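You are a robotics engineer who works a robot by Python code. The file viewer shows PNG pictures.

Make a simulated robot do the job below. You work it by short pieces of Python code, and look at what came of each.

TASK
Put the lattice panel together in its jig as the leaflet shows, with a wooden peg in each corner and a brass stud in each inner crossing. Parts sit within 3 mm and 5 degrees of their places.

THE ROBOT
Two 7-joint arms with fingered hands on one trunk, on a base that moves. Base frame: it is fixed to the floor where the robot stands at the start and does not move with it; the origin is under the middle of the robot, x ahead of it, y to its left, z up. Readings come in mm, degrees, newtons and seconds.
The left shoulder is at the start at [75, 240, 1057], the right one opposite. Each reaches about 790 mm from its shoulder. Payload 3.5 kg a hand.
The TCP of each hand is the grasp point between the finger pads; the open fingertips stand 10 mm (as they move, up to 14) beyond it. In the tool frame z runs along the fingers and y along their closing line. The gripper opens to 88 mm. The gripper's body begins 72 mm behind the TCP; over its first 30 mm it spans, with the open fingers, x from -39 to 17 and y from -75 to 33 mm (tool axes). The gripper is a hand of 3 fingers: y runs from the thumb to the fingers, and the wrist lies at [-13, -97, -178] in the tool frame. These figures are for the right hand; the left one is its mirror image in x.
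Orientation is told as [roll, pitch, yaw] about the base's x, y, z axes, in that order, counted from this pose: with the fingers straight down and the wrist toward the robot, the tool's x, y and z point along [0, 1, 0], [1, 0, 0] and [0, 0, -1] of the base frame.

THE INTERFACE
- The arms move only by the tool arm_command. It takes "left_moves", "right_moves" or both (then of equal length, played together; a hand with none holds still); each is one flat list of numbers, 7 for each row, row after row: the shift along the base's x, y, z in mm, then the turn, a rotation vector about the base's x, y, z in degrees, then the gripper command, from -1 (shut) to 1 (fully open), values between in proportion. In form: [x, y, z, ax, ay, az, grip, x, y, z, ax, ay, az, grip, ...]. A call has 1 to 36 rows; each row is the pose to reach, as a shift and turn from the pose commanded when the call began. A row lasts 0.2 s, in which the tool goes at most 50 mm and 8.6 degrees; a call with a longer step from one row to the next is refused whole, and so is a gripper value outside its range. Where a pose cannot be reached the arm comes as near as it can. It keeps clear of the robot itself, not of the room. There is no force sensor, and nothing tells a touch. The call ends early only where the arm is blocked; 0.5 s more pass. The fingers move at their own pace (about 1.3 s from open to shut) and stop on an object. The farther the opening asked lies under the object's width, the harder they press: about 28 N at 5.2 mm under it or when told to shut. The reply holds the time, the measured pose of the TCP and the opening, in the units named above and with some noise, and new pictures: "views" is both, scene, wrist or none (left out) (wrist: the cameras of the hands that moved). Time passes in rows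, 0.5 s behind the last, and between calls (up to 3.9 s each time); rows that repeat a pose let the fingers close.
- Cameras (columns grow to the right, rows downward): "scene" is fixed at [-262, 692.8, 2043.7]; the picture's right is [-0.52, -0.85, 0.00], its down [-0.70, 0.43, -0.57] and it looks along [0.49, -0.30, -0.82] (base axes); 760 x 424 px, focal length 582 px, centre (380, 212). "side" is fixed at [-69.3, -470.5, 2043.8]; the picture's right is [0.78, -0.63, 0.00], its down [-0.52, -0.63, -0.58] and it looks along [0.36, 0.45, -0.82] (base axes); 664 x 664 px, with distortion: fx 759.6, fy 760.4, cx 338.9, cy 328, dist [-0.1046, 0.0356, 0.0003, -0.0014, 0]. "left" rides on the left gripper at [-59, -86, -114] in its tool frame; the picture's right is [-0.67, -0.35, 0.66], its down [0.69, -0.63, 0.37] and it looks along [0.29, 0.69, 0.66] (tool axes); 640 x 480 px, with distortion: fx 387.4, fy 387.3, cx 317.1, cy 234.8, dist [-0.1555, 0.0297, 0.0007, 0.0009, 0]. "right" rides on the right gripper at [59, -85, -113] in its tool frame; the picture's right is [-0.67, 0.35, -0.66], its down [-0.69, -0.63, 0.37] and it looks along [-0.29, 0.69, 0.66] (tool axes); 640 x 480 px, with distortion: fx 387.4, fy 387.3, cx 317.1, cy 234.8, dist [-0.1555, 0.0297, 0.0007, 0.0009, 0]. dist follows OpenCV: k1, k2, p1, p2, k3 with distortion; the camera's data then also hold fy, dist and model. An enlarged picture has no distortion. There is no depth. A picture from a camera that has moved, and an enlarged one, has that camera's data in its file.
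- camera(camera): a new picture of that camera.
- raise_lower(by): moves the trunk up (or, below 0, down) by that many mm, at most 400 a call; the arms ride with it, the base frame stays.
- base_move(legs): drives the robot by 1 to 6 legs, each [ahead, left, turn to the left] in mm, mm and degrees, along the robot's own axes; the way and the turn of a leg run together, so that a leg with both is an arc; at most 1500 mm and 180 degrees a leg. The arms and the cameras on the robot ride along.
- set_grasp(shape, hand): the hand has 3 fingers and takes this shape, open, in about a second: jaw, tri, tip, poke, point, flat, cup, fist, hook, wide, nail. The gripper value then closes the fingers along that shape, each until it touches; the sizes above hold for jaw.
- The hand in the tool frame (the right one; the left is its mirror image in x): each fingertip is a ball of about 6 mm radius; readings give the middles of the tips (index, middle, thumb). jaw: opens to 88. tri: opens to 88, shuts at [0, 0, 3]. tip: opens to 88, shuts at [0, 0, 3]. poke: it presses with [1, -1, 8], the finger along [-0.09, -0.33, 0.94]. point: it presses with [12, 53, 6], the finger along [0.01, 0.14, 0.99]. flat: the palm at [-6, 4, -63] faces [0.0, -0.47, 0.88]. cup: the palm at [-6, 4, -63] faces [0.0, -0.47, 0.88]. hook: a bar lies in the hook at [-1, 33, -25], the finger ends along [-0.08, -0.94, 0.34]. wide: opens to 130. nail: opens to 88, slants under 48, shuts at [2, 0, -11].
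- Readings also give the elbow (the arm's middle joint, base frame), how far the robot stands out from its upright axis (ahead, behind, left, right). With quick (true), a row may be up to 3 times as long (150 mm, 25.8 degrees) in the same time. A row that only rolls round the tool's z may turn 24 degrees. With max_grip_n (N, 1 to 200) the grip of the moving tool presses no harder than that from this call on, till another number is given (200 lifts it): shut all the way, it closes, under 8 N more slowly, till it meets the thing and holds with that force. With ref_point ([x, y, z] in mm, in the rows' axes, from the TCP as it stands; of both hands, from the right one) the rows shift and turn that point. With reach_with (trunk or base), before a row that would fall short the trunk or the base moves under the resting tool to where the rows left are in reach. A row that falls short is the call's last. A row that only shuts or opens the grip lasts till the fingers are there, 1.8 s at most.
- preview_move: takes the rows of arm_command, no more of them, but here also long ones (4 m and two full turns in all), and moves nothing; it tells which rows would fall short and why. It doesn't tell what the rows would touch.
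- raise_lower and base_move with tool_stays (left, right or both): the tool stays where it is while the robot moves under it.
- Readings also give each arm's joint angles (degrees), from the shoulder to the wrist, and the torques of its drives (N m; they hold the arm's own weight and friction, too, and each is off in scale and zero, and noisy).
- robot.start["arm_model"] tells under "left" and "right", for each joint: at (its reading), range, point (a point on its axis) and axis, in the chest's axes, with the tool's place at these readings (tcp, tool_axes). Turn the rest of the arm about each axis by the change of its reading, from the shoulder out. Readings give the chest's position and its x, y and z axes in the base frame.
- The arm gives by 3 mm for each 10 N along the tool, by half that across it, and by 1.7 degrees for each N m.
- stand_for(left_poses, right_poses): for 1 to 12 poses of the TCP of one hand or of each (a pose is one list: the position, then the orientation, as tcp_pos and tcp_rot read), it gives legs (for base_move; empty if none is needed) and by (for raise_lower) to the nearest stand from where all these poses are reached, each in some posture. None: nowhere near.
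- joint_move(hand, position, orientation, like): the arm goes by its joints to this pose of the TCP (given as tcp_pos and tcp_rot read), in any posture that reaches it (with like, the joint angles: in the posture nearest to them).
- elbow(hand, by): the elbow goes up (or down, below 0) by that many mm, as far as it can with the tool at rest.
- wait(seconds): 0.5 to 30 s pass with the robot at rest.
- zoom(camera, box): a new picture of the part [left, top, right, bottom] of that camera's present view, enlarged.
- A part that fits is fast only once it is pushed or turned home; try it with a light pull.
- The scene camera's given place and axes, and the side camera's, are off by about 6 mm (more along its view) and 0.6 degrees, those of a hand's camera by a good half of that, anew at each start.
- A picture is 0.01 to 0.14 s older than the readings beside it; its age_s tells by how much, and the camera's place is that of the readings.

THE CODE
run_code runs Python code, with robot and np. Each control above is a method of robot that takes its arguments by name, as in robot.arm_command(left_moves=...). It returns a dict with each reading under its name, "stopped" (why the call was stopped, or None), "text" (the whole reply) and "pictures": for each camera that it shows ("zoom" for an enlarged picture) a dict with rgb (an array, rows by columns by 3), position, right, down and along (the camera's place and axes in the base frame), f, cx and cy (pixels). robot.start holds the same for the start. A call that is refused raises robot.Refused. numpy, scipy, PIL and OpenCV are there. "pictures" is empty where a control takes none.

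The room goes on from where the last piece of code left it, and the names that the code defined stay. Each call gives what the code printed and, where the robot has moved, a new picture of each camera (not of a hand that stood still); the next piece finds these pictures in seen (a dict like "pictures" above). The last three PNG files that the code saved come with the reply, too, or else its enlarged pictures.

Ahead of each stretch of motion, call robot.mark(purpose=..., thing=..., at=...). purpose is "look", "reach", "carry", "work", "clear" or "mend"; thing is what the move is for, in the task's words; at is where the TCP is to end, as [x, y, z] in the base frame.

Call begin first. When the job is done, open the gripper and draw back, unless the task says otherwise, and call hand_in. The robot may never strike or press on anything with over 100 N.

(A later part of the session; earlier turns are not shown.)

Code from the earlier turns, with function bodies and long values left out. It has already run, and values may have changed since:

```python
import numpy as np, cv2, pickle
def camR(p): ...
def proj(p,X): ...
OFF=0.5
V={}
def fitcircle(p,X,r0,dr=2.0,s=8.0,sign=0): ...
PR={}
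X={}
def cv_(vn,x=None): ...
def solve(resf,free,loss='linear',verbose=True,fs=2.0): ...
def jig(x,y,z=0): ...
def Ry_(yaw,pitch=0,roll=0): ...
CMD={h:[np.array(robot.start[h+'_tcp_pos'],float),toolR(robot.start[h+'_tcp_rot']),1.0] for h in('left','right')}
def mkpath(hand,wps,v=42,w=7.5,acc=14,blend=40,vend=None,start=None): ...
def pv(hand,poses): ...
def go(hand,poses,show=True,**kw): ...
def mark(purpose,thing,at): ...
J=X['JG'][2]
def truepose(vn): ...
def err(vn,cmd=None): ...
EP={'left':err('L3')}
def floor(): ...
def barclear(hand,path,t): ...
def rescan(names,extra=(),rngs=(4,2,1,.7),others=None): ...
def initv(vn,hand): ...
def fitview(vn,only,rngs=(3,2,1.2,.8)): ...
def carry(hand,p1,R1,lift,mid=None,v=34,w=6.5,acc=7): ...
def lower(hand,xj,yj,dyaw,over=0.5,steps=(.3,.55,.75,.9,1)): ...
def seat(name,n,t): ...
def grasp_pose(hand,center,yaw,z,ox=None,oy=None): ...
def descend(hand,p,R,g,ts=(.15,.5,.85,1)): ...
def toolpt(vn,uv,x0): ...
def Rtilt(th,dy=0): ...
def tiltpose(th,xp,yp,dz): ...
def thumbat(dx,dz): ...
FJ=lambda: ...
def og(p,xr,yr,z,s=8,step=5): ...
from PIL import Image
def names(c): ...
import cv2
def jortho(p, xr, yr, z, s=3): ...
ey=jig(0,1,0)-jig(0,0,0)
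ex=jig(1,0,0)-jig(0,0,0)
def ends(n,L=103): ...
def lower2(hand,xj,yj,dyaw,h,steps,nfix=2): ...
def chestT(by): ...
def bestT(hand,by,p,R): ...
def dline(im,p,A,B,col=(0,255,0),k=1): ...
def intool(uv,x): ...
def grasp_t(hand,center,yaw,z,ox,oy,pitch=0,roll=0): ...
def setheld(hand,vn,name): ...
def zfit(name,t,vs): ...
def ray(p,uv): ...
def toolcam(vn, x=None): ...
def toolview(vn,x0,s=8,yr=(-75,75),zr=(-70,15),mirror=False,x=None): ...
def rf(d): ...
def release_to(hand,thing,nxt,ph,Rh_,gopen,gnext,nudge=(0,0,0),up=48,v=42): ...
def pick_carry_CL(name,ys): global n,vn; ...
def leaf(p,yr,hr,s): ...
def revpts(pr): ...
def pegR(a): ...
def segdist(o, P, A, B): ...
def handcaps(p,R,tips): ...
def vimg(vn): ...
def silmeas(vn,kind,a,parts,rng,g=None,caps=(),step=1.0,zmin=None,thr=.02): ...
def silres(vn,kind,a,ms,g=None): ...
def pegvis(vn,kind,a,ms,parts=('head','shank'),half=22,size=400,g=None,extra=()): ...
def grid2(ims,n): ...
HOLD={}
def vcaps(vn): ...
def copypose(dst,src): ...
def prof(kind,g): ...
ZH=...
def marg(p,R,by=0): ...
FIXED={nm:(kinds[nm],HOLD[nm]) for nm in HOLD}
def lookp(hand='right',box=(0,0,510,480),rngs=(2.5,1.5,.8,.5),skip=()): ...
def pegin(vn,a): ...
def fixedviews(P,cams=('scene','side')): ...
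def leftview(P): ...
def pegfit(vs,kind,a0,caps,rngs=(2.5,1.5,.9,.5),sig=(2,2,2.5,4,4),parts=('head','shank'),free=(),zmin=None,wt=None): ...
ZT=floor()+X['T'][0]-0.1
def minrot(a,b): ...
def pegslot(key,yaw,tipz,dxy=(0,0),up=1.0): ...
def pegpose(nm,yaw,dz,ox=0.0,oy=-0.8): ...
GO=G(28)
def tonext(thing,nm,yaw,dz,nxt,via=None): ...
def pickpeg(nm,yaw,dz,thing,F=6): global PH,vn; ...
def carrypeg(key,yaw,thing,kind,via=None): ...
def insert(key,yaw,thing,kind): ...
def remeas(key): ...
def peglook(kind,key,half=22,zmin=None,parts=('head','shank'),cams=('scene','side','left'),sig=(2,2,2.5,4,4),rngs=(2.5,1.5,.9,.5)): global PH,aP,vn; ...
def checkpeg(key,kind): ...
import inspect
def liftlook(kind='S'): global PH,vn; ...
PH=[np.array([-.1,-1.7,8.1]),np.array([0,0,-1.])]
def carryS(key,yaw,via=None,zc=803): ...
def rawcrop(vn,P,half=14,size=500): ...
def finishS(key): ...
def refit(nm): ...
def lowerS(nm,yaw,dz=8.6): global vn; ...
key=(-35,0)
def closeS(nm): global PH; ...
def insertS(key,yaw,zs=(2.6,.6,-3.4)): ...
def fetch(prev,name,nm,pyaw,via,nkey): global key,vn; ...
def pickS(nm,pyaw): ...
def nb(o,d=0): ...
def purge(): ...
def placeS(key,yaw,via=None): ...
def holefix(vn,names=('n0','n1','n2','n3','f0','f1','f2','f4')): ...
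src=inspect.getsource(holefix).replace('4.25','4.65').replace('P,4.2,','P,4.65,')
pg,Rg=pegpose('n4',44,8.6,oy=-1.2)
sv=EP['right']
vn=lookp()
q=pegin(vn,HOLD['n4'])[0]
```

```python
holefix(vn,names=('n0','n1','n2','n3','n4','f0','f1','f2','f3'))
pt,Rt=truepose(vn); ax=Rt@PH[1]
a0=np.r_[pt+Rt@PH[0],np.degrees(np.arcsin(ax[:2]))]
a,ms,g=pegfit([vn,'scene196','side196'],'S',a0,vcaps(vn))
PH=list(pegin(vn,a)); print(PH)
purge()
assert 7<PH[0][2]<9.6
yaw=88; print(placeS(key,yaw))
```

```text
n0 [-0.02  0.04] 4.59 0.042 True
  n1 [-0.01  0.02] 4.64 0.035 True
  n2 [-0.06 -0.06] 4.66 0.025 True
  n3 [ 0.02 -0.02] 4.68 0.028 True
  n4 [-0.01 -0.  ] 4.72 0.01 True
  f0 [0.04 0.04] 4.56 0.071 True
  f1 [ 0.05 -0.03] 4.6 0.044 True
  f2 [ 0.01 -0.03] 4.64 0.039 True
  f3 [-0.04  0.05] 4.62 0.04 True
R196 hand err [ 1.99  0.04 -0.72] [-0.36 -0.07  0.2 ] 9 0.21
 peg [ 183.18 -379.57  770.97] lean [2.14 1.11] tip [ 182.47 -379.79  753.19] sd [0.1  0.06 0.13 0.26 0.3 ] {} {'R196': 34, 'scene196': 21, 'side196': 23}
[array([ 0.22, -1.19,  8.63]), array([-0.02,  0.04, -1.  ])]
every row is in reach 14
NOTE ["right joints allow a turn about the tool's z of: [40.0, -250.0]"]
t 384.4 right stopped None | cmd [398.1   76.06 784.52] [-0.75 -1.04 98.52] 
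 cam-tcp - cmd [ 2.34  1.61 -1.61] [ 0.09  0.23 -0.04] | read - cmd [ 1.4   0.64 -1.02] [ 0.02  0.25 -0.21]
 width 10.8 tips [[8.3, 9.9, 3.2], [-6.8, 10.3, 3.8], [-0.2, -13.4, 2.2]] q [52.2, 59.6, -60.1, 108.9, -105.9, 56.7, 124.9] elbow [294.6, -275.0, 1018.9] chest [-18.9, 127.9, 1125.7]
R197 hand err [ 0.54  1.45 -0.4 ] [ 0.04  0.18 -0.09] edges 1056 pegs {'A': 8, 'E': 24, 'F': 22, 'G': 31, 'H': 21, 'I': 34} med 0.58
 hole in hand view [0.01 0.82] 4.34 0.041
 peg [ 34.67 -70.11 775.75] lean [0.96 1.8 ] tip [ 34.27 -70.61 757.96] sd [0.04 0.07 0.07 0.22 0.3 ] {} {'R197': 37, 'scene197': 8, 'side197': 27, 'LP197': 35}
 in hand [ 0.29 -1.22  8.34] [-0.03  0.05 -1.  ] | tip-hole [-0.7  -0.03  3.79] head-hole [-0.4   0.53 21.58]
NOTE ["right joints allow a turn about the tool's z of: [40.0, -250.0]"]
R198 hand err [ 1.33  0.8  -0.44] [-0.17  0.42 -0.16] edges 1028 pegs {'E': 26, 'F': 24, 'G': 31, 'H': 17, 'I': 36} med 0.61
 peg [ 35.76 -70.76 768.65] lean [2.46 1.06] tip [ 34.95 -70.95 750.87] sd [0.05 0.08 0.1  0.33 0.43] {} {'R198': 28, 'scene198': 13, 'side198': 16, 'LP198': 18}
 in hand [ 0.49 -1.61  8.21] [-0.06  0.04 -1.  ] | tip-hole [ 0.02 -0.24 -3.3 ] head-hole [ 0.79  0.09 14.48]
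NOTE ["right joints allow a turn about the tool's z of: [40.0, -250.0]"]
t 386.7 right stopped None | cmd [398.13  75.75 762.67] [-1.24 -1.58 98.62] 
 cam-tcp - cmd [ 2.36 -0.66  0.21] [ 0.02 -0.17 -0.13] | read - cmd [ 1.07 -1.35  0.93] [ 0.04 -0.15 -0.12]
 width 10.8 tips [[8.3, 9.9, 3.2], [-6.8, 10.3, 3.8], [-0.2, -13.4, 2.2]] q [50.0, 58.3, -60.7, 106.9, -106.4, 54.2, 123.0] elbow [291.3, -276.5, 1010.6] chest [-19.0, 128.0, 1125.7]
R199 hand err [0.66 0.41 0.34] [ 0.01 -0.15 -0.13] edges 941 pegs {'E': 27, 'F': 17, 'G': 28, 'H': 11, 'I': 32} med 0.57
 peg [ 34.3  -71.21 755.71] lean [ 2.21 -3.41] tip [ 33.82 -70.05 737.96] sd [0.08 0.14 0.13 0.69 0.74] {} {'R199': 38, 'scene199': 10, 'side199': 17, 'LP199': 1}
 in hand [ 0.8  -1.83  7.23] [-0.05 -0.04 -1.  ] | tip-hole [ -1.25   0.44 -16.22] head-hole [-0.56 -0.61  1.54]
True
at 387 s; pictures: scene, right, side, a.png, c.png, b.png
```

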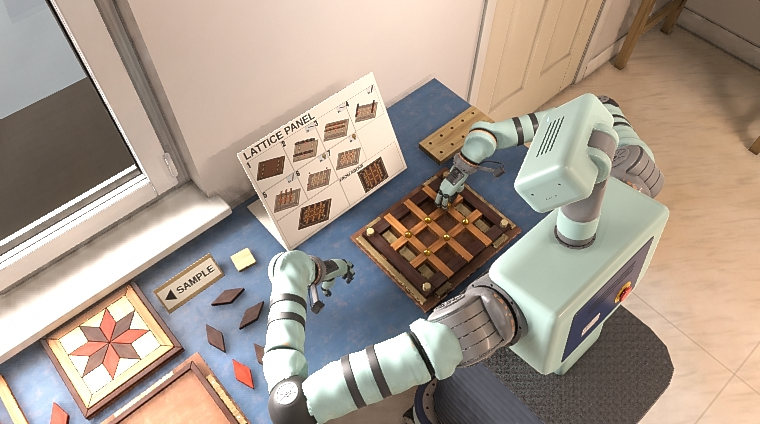

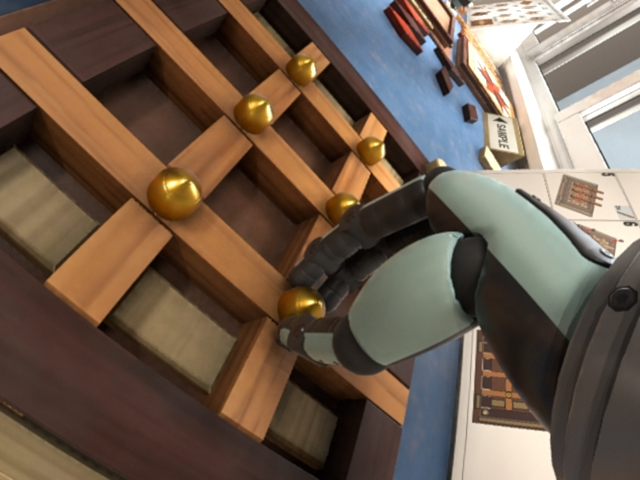

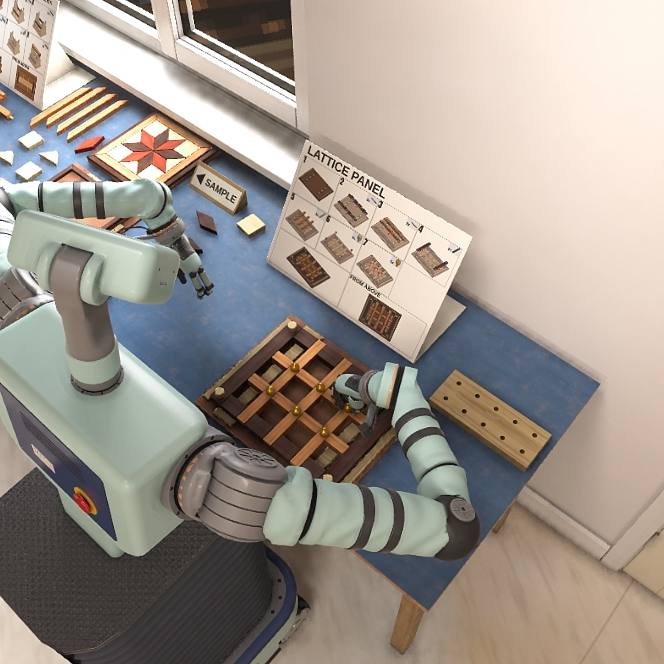

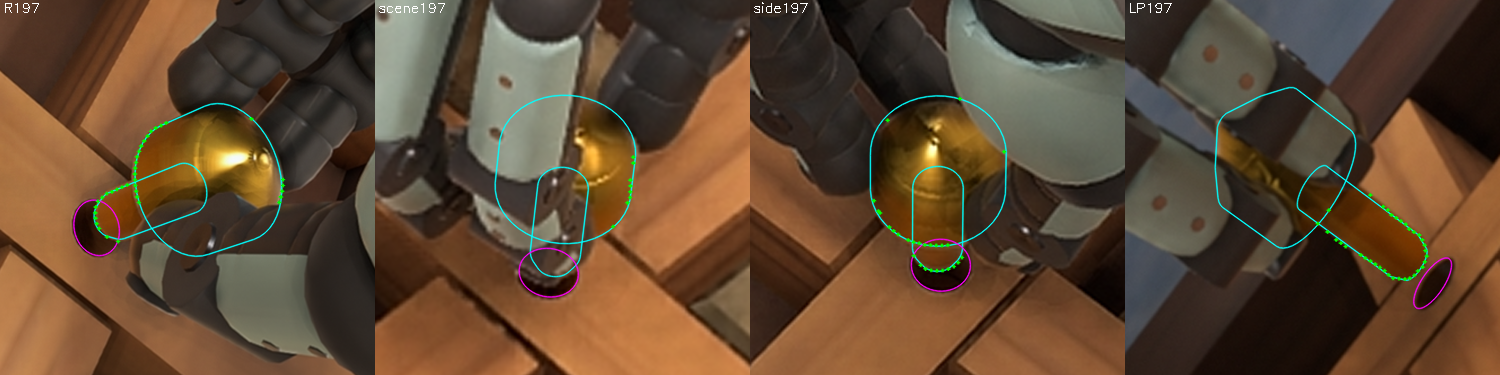

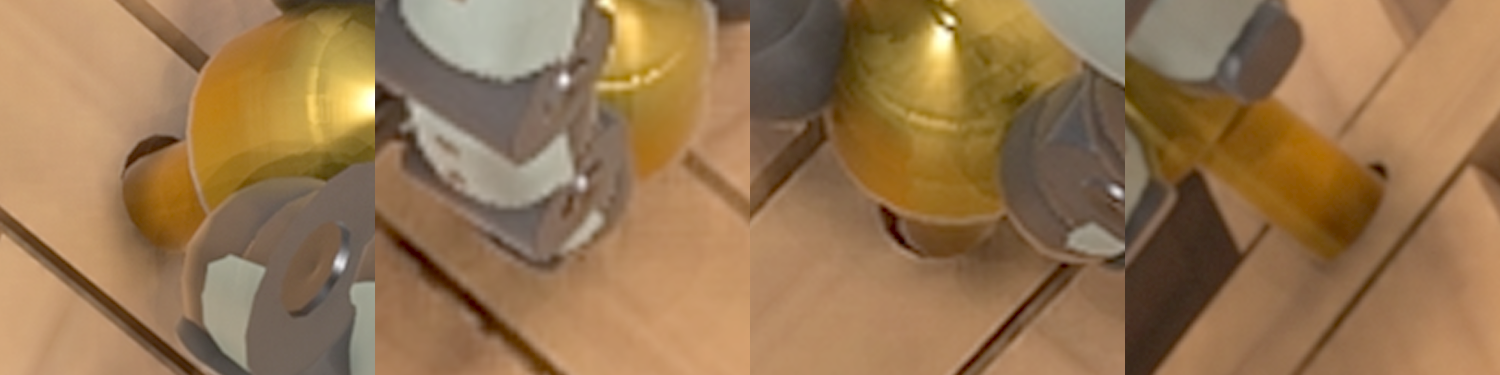

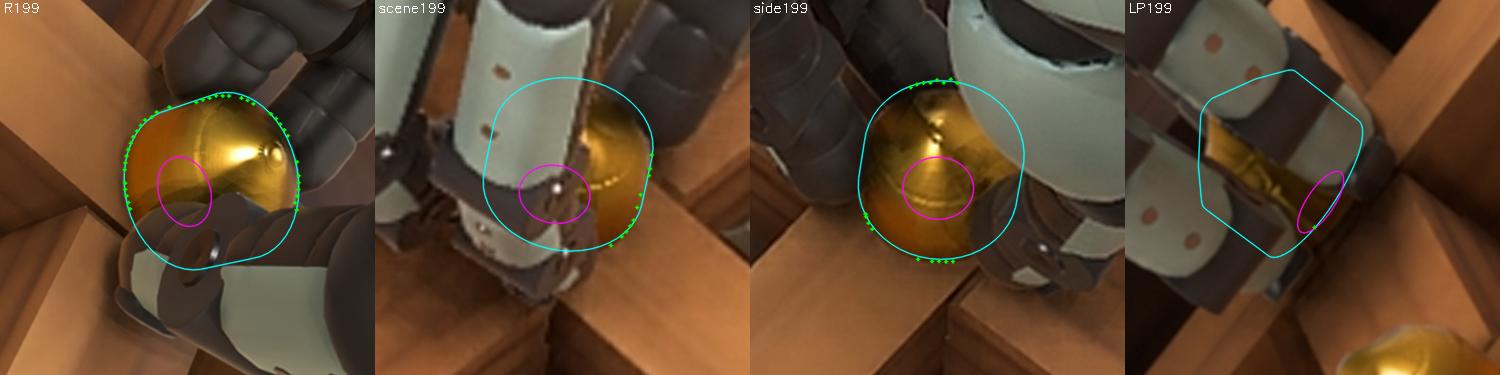

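```python
purge()
pa,Ra,_=CMD['right']
pe=jig(20,-290,865); Re=Ry_(J+75)
mark('clear','brass stud',pe)
go('right',[(pa,Ra,GO)],show=False)
path=[(pa+[0,0,7],Ra,GO)]+mkpath('right',[(pa+[0,0,50],Ra,GO,22),(pe,Re,1)],start=(pa+[0,0,7],Ra,GO),v=44,acc=11)
ok=pv('right',path); print(ok,len(path)); assert ok=='every row is in reach'
go('right',path)
ims=[]
for k_ in [(-35,70),(35,70),(-35,0),(35,0),(-35,-70),(35,-70)]:
    a,im_=checkpeg(k_,'S'); ims+=[cv2.resize(i,(250,250)) for i in im_]
Image.fromarray(grid2(ims,6)).save('a.png')
ims=[]
for k_ in [(-105,140),(105,140),(-105,-140),(105,-140)]:
    a,im_=checkpeg(k_,'P'); ims+=[cv2.resize(i,(250,250)) for i in im_]
Image.fromarray(grid2(ims,6)).save('b.png')
```

```text
NOTE ["right joints allow a turn about the tool's z of: [40.0, -250.0]"]
every row is in reach 11
NOTE ["right joints allow a turn about the tool's z of: [30.0, -240.0]"]
t 391.2 right stopped None | cmd [ 424.25 -143.27  865.  ] [ 0.    0.   85.51] 
 cam-tcp - cmd [ 2.15 -0.46  1.62] [-0.03 -0.05  0.27] | read - cmd [ 2.25 -0.53  0.  ] [ 0.   -0.    0.29]
 width 82.1 tips [[8.0, 49.4, 1.8], [-7.2, 50.4, 3.9], [-0.7, -49.8, 1.3]] q [34.3, 95.6, -42.8, 108.4, -68.8, 58.4, 94.9] elbow [193.3, -376.0, 1146.5] chest [-19.6, 127.1, 1125.2]
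 peg [-34.99  68.86 753.76] lean [-1.66  4.23] tip [-34.73  67.48 736.02] sd [0.08 0.09 0.08 0.77 0.86] {} {'scene200': 33, 'side200': 38, 'LP200': 67}
 seated? (-35, 70) [-0.31 -0.72 -0.41]
 peg [ 35.85  68.85 753.46] lean [-1.6  -0.01] tip [ 36.34  68.76 735.67] sd [0.07 0.08 0.07 0.7  0.77] {} {'scene201': 34, 'side201': 51, 'LP201': 67}
 seated? (35, 70) [ 0.53 -0.48 -0.71]
 peg [-35.33  -0.07 753.43] lean [-0.77 -3.  ] tip [-34.93   0.8  735.66] sd [0.06 0.08 0.06 0.68 0.73] {} {'scene202': 29, 'side202': 50, 'LP202': 66}
 seated? (-35, 0) [-0.34  0.23 -0.74]
 peg [ 34.58  -1.05 753.58] lean [-1.67  0.08] tip [ 35.08  -1.17 735.79] sd [0.07 0.08 0.08 0.69 0.79] {} {'scene203': 31, 'side203': 48, 'LP203': 57}
 seated? (35, 0) [-0.03 -0.51 -0.59]
 peg [-34.84 -70.76 753.6 ] lean [-0.96 -1.25] tip [-34.48 -70.43 735.81] sd [0.06 0.07 0.07 0.66 0.73] {} {'scene204': 30, 'side204': 41, 'LP204': 69}
 seated? (-35, -70) [ 0.22 -0.41 -0.57]
 peg [ 34.65 -71.38 754.1 ] lean [-2.15  2.73] tip [ 35.15 -72.34 736.33] sd [0.07 0.09 0.07 0.71 0.79] {} {'scene205': 35, 'side205': 45, 'LP205': 66}
 seated? (35, -70) [-0.19 -0.72 -0.07]
 peg [-104.4   140.07  753.61] lean [ 0.6  -0.57] tip [-104.55  140.28  735.82] sd [0.06 0.07 0.05 0.49 0.61] {} {'scene206': 47, 'side206': 74, 'LP206': 82}
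 seated? (-105, 140) [ 0.28  0.55 -0.56]
 peg [105.1  138.94 753.82] lean [ 1.18 -0.41] tip [104.76 139.13 736.02] sd [0.1  0.09 0.09 0.74 0.75] {} {'scene207': 62, 'side207': 77, 'LP207': 0}
 seated? (105, 140) [-0.23 -0.74 -0.35]
 peg [-105.68 -140.26  754.13] lean [ 0.19 -0.59] tip [-105.71 -140.07  736.33] sd [0.07 0.08 0.07 0.51 0.58] {} {'scene208': 51, 'side208': 83, 'LP208': 26}
 seated? (-105, -140) [-0.29 -0.48 -0.04]
 peg [ 105.27 -140.46  753.94] lean [0.32 0.25] tip [ 105.16 -140.52  736.14] sd [0.1  0.09 0.1  0.76 0.72] {} {'scene209': 57, 'side209': 74, 'LP209': 0}
 seated? (105, -140) [ 0.81 -0.06 -0.24]
at 391 s; pictures: scene, right, side, a.png, b.png
```

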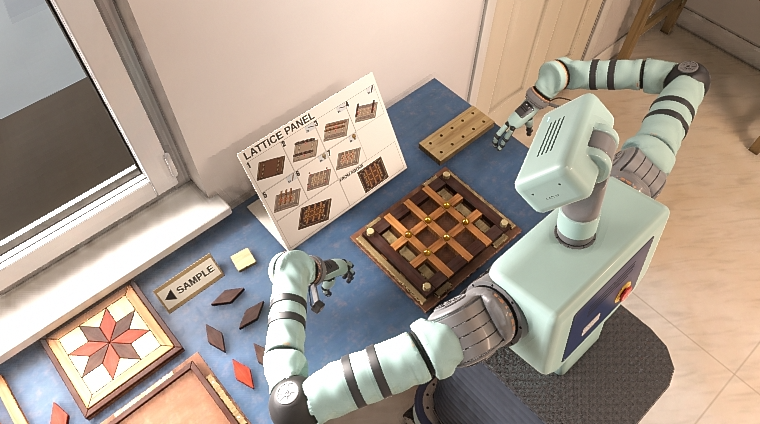

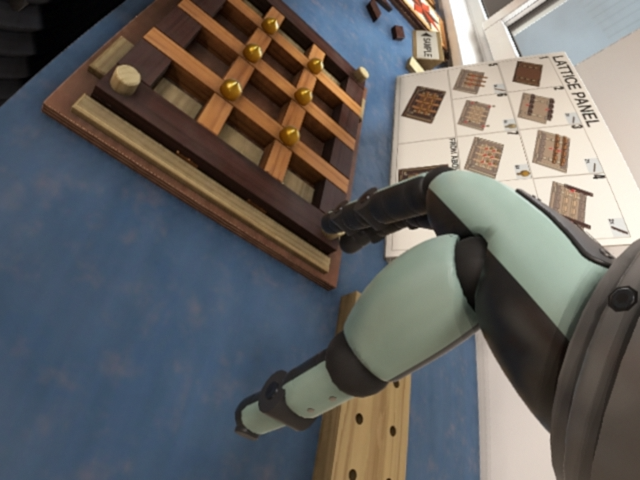

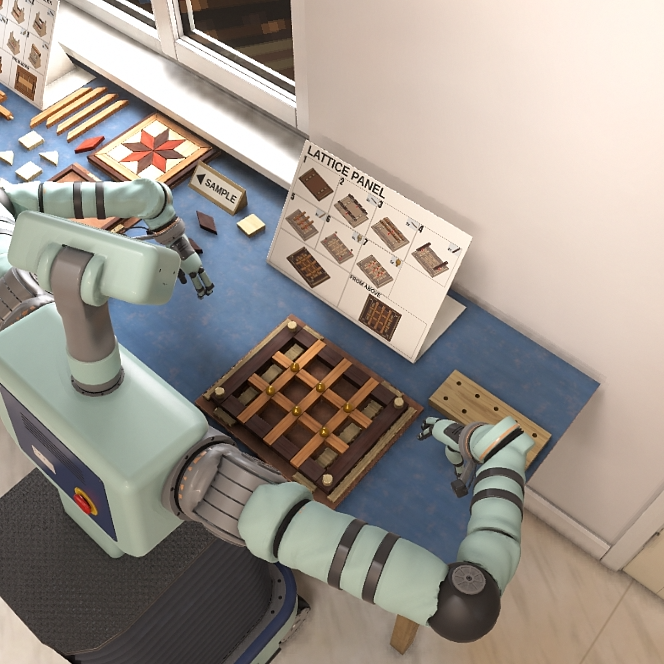

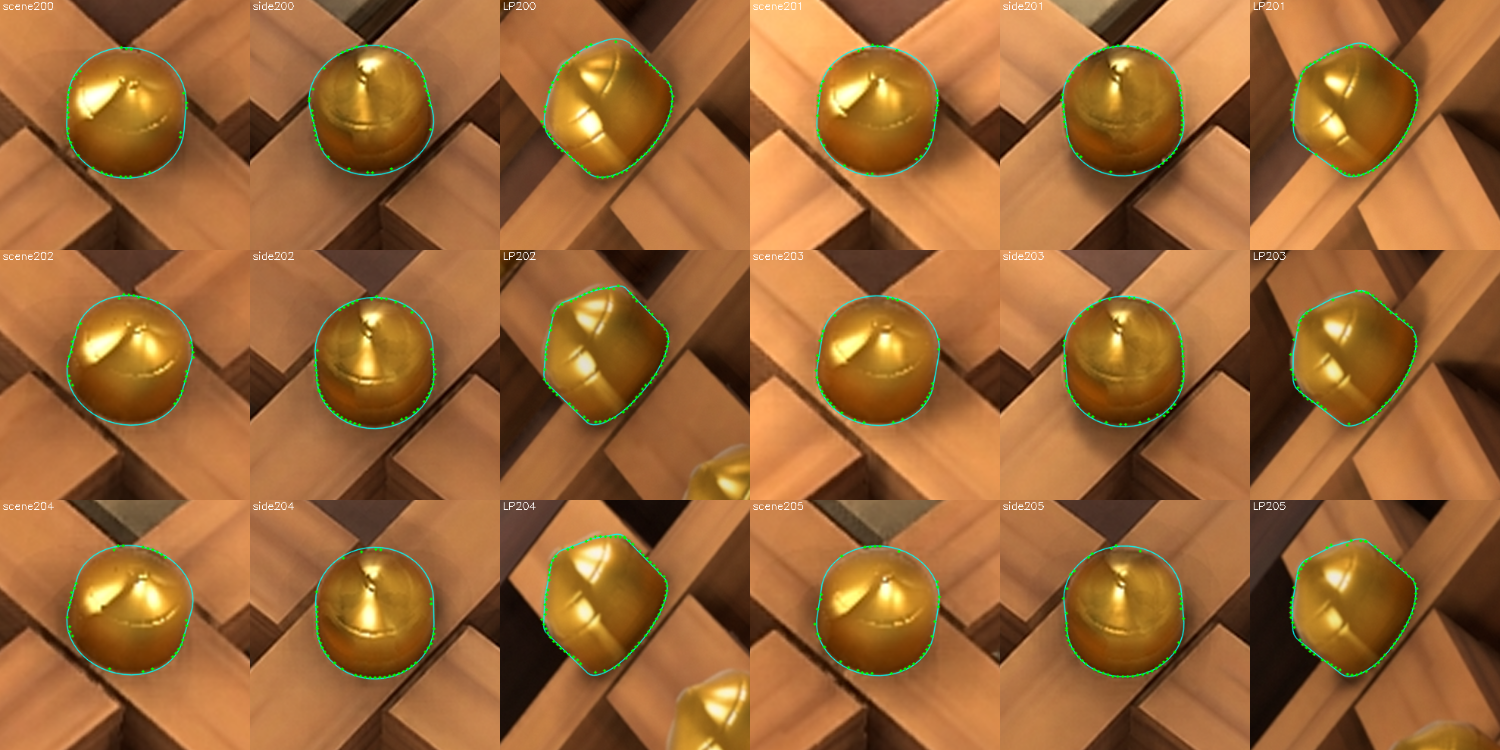

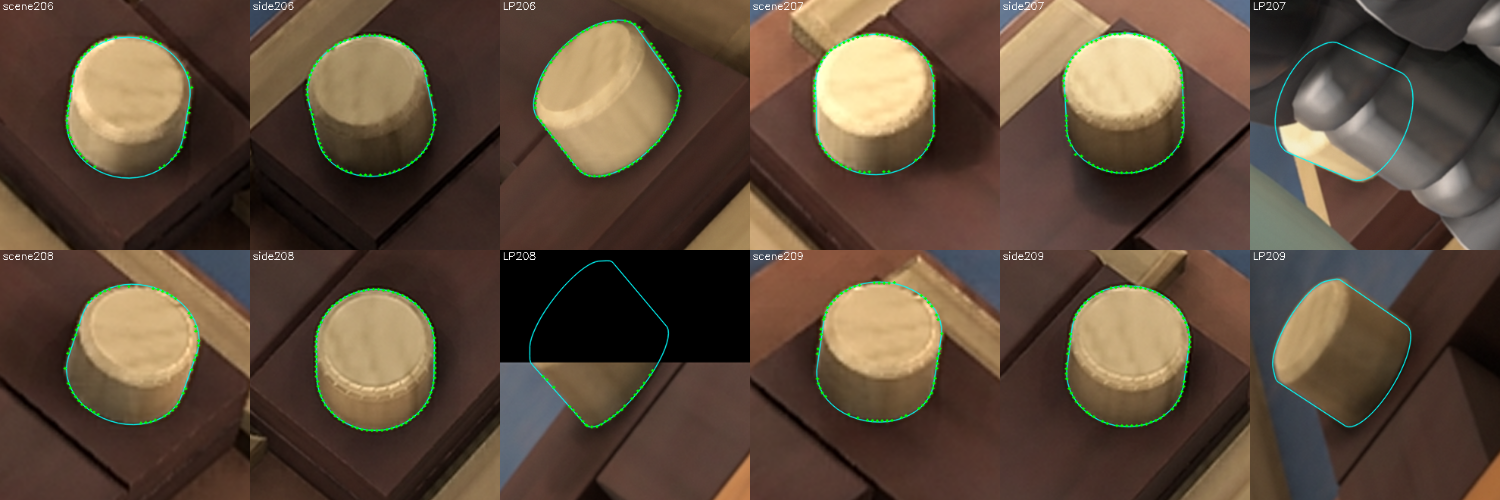

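```python
purge()
try:
    rescan(['JC1','JC2','JX1','JX2','JX3','JL1','JL2'])
except Exception as e: print('rescan',repr(e))
z1=robot.zoom(camera='side',box=[185,295,435,525])['pictures']['zoom']['rgb']
z2=robot.zoom(camera='side',box=[335,270,425,360])['pictures']['zoom']['rgb']
z3=robot.zoom(camera='side',box=[262,135,477,365])['pictures']['zoom']['rgb']
Image.fromarray(np.hstack([cv2.resize(z,(660,660)) for z in(z1,z2,z3)])).save('a.png')
n1=robot.camera(camera='scene')['pictures']['scene']['rgb']; n2=robot.camera(camera='side')['pictures']['side']['rgb']
Image.fromarray(np.hstack([robot.start['pictures']['scene']['rgb'],n1])).save('b.png')
Image.fromarray(np.hstack([robot.start['pictures']['side']['rgb'],n2])).save('c.png')
```

```text
JC1 [376.68   0.24  10.51] moved [-0.04 -0.02  0.06] jig [  -0.61 -140.22  734.1 ]
JC2 [326.69 275.3   10.38] moved [-0.   -0.17 -0.2 ] jig [  0.39 139.34 734.1 ]
JX1 [351.68 137.4   10.51] moved [ 0.04 -0.56  0.16] jig [ -0.18  -0.8  734.1 ]
JX2 [364.33  68.63  10.51] moved [-0.13 -0.78  0.2 ] jig [ -0.28 -70.73 734.1 ]
JX3 [339.58 206.53  10.5 ] moved [ 0.23 -0.24  0.17] jig [  0.53  69.38 734.1 ]
JL1 [386.55 141.39 100.32] moved [ 0.33 -2.91 -0.09] jig [ 34.84  -3.23 734.1 ]
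JL2 [317.84 128.64 100.35] moved [ 0.37 -2.83 -0.06] jig [-35.05  -3.25 734.1 ]
scene210 JL1:104/0.03 JL2:102/0.03 JC1:184/0.40 JC2:192/0.40 JX3:189/0.24 JX1:186/0.24 JX2:193/0.26
side210 JL1:109/0.05 JL2:107/0.06 JC1:194/0.16 JC2:182/0.20 JX3:185/0.13 JX1:182/0.13 JX2:180/0.14
at 391 s; pictures: a.png, b.png, c.png
```

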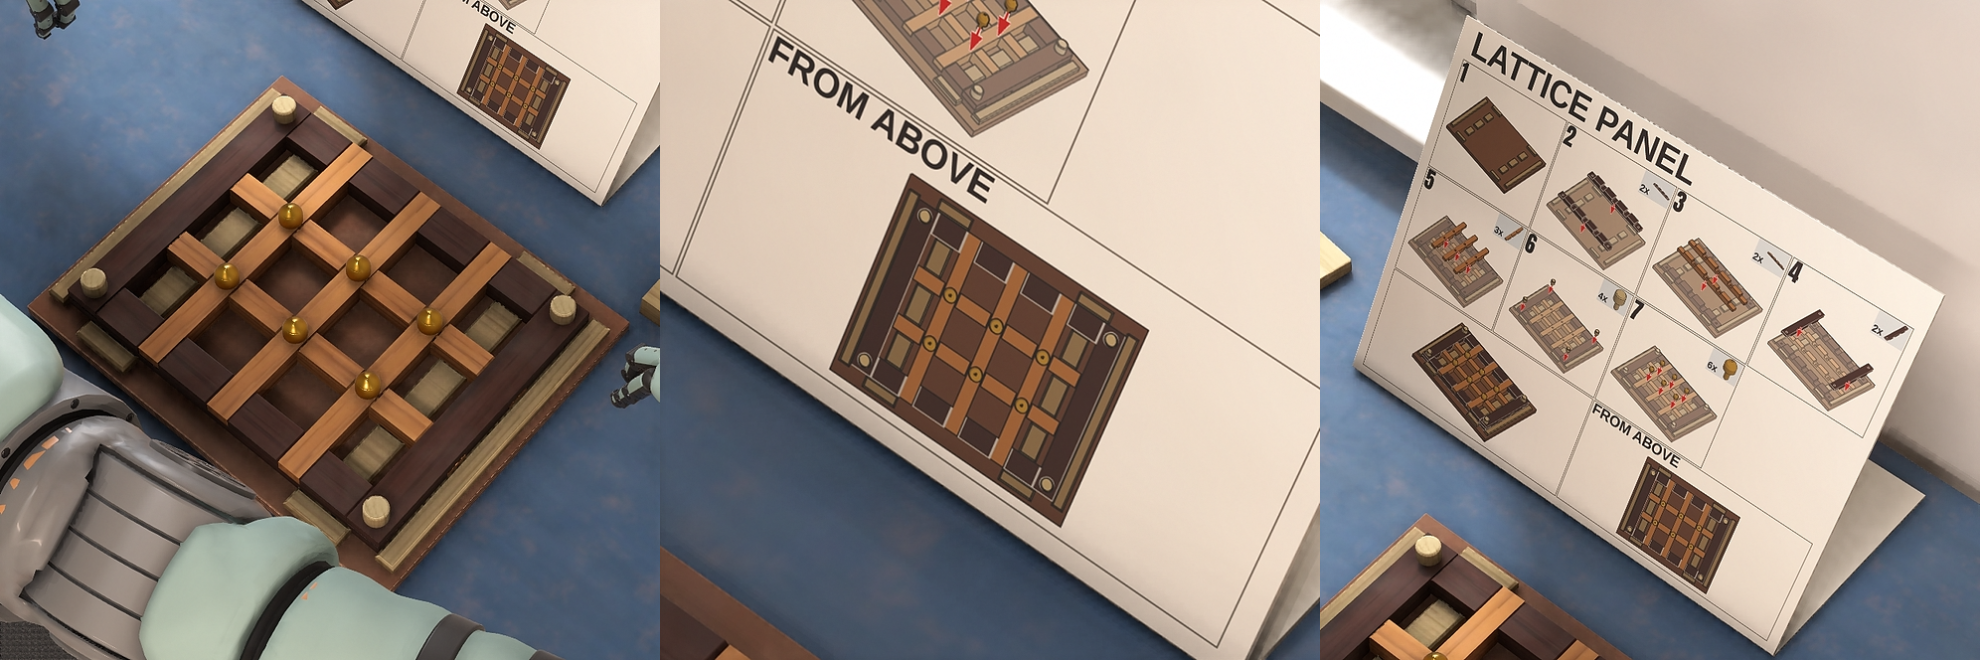

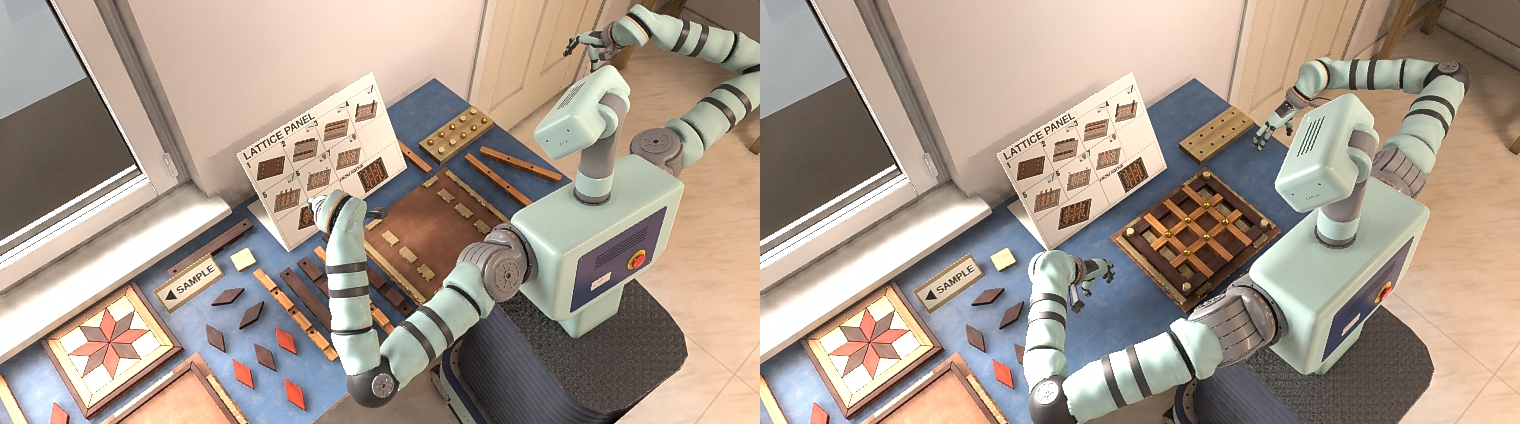

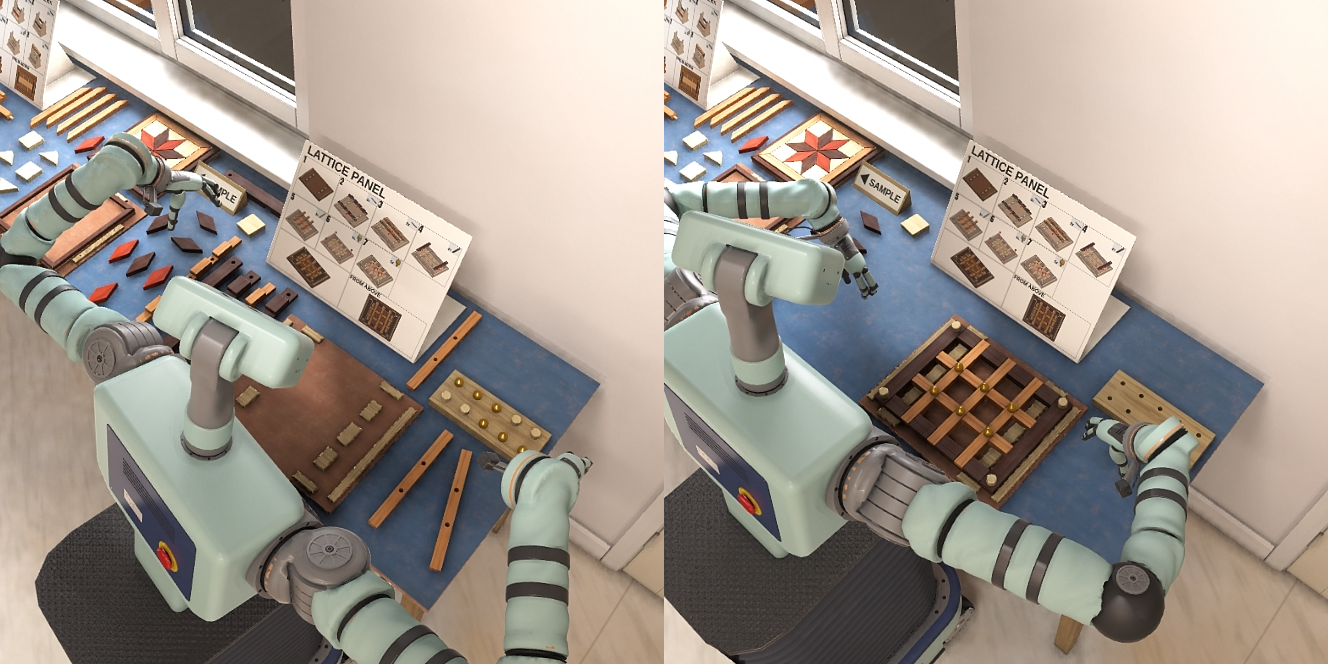

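```python
def rect(vn,x0,x1,y0,y1,s=6):
    c=cv_(vn); ys=np.arange(y1,y0,-1/s); xs=np.arange(x1,x0,-1/s)
    Y,Xg=np.meshgrid(ys,xs); o=jig(0,0,ZT)
    P=o+Xg[...,None]*np.r_[ex[:2],0]+Y[...,None]*np.r_[ey[:2],0]
    uv=proj(c,P.reshape(-1,3)).reshape(*Y.shape,2)-OFF
    return cv2.remap(V[vn]['rgb'],uv[...,0].astype(np.float32),uv[...,1].astype(np.float32),cv2.INTER_CUBIC),xs,ys
outs=[]
for vn_ in ['side210','scene210']:
    im,xs,ys=rect(vn_,-55,55,-160,160,s=5); im=im.copy()
    for yy in(-128,-82,-58,-12,12,58,82,128):
        col=int(round((160-yy)*5)); 
        for r0 in(20,188,362,530): cv2.line(im,(col,r0-18),(col,r0+18),(0,255,255),1)
    outs.append(im)
    for xc in(35,-35):
        rows=np.where(np.abs(np.abs(xs-xc)-0)<7)[0]; pr=rect(vn_,-55,55,-160,160,s=5)[0][rows].astype(float).mean(0)[:,0]
        res=[]
        for yy in(-128,128):
            m=np.abs(ys-yy)<6; g_=np.abs(np.gradient(cv2.GaussianBlur(pr[None],(0,0),1.5)[0])); res.append(round(ys[m][np.argmax(g_[m])],1))
        print(vn_,xc,'end edges',res)
Image.fromarray(np.vstack(outs)).save('a.png')
```

```text
side210 35 end edges [np.float64(-123.8), np.float64(123.0)]
side210 -35 end edges [np.float64(-123.8), np.float64(123.0)]
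scene210 35 end edges [np.float64(-124.0), np.float64(124.6)]
scene210 -35 end edges [np.float64(-124.0), np.float64(124.8)]
at 391 s; pictures: a.png
```

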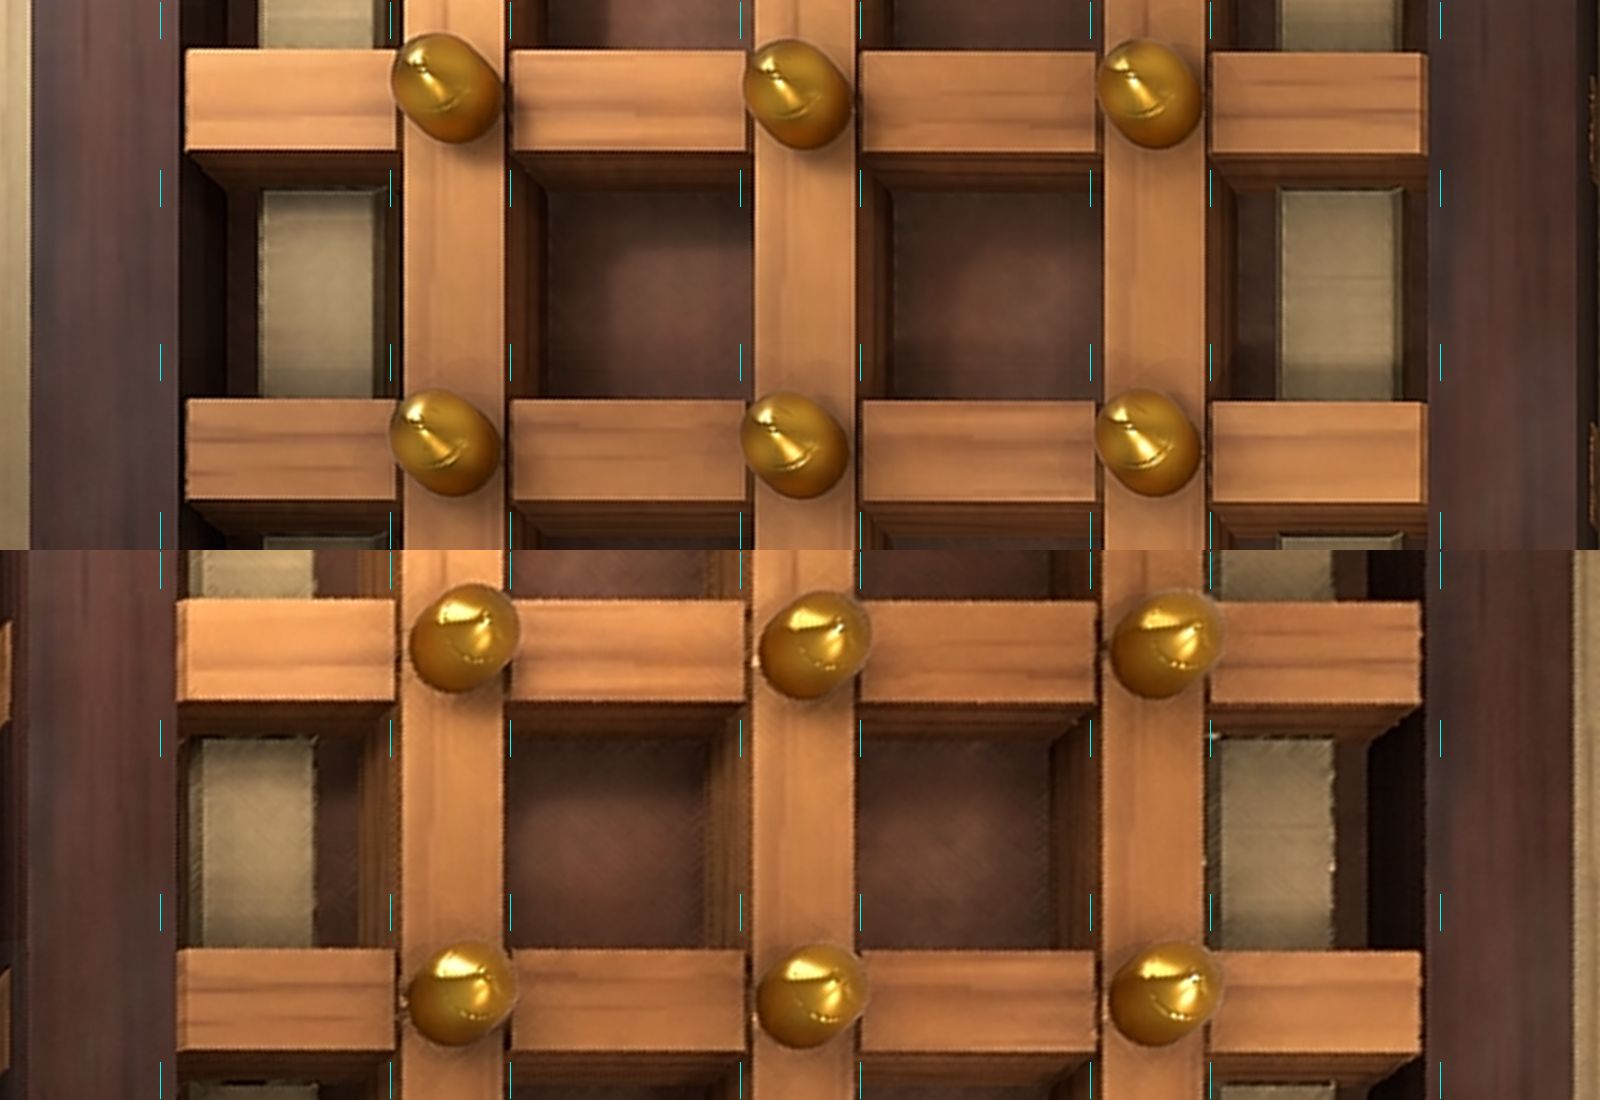

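Request:
hand_in()

```text
Handed in.
```

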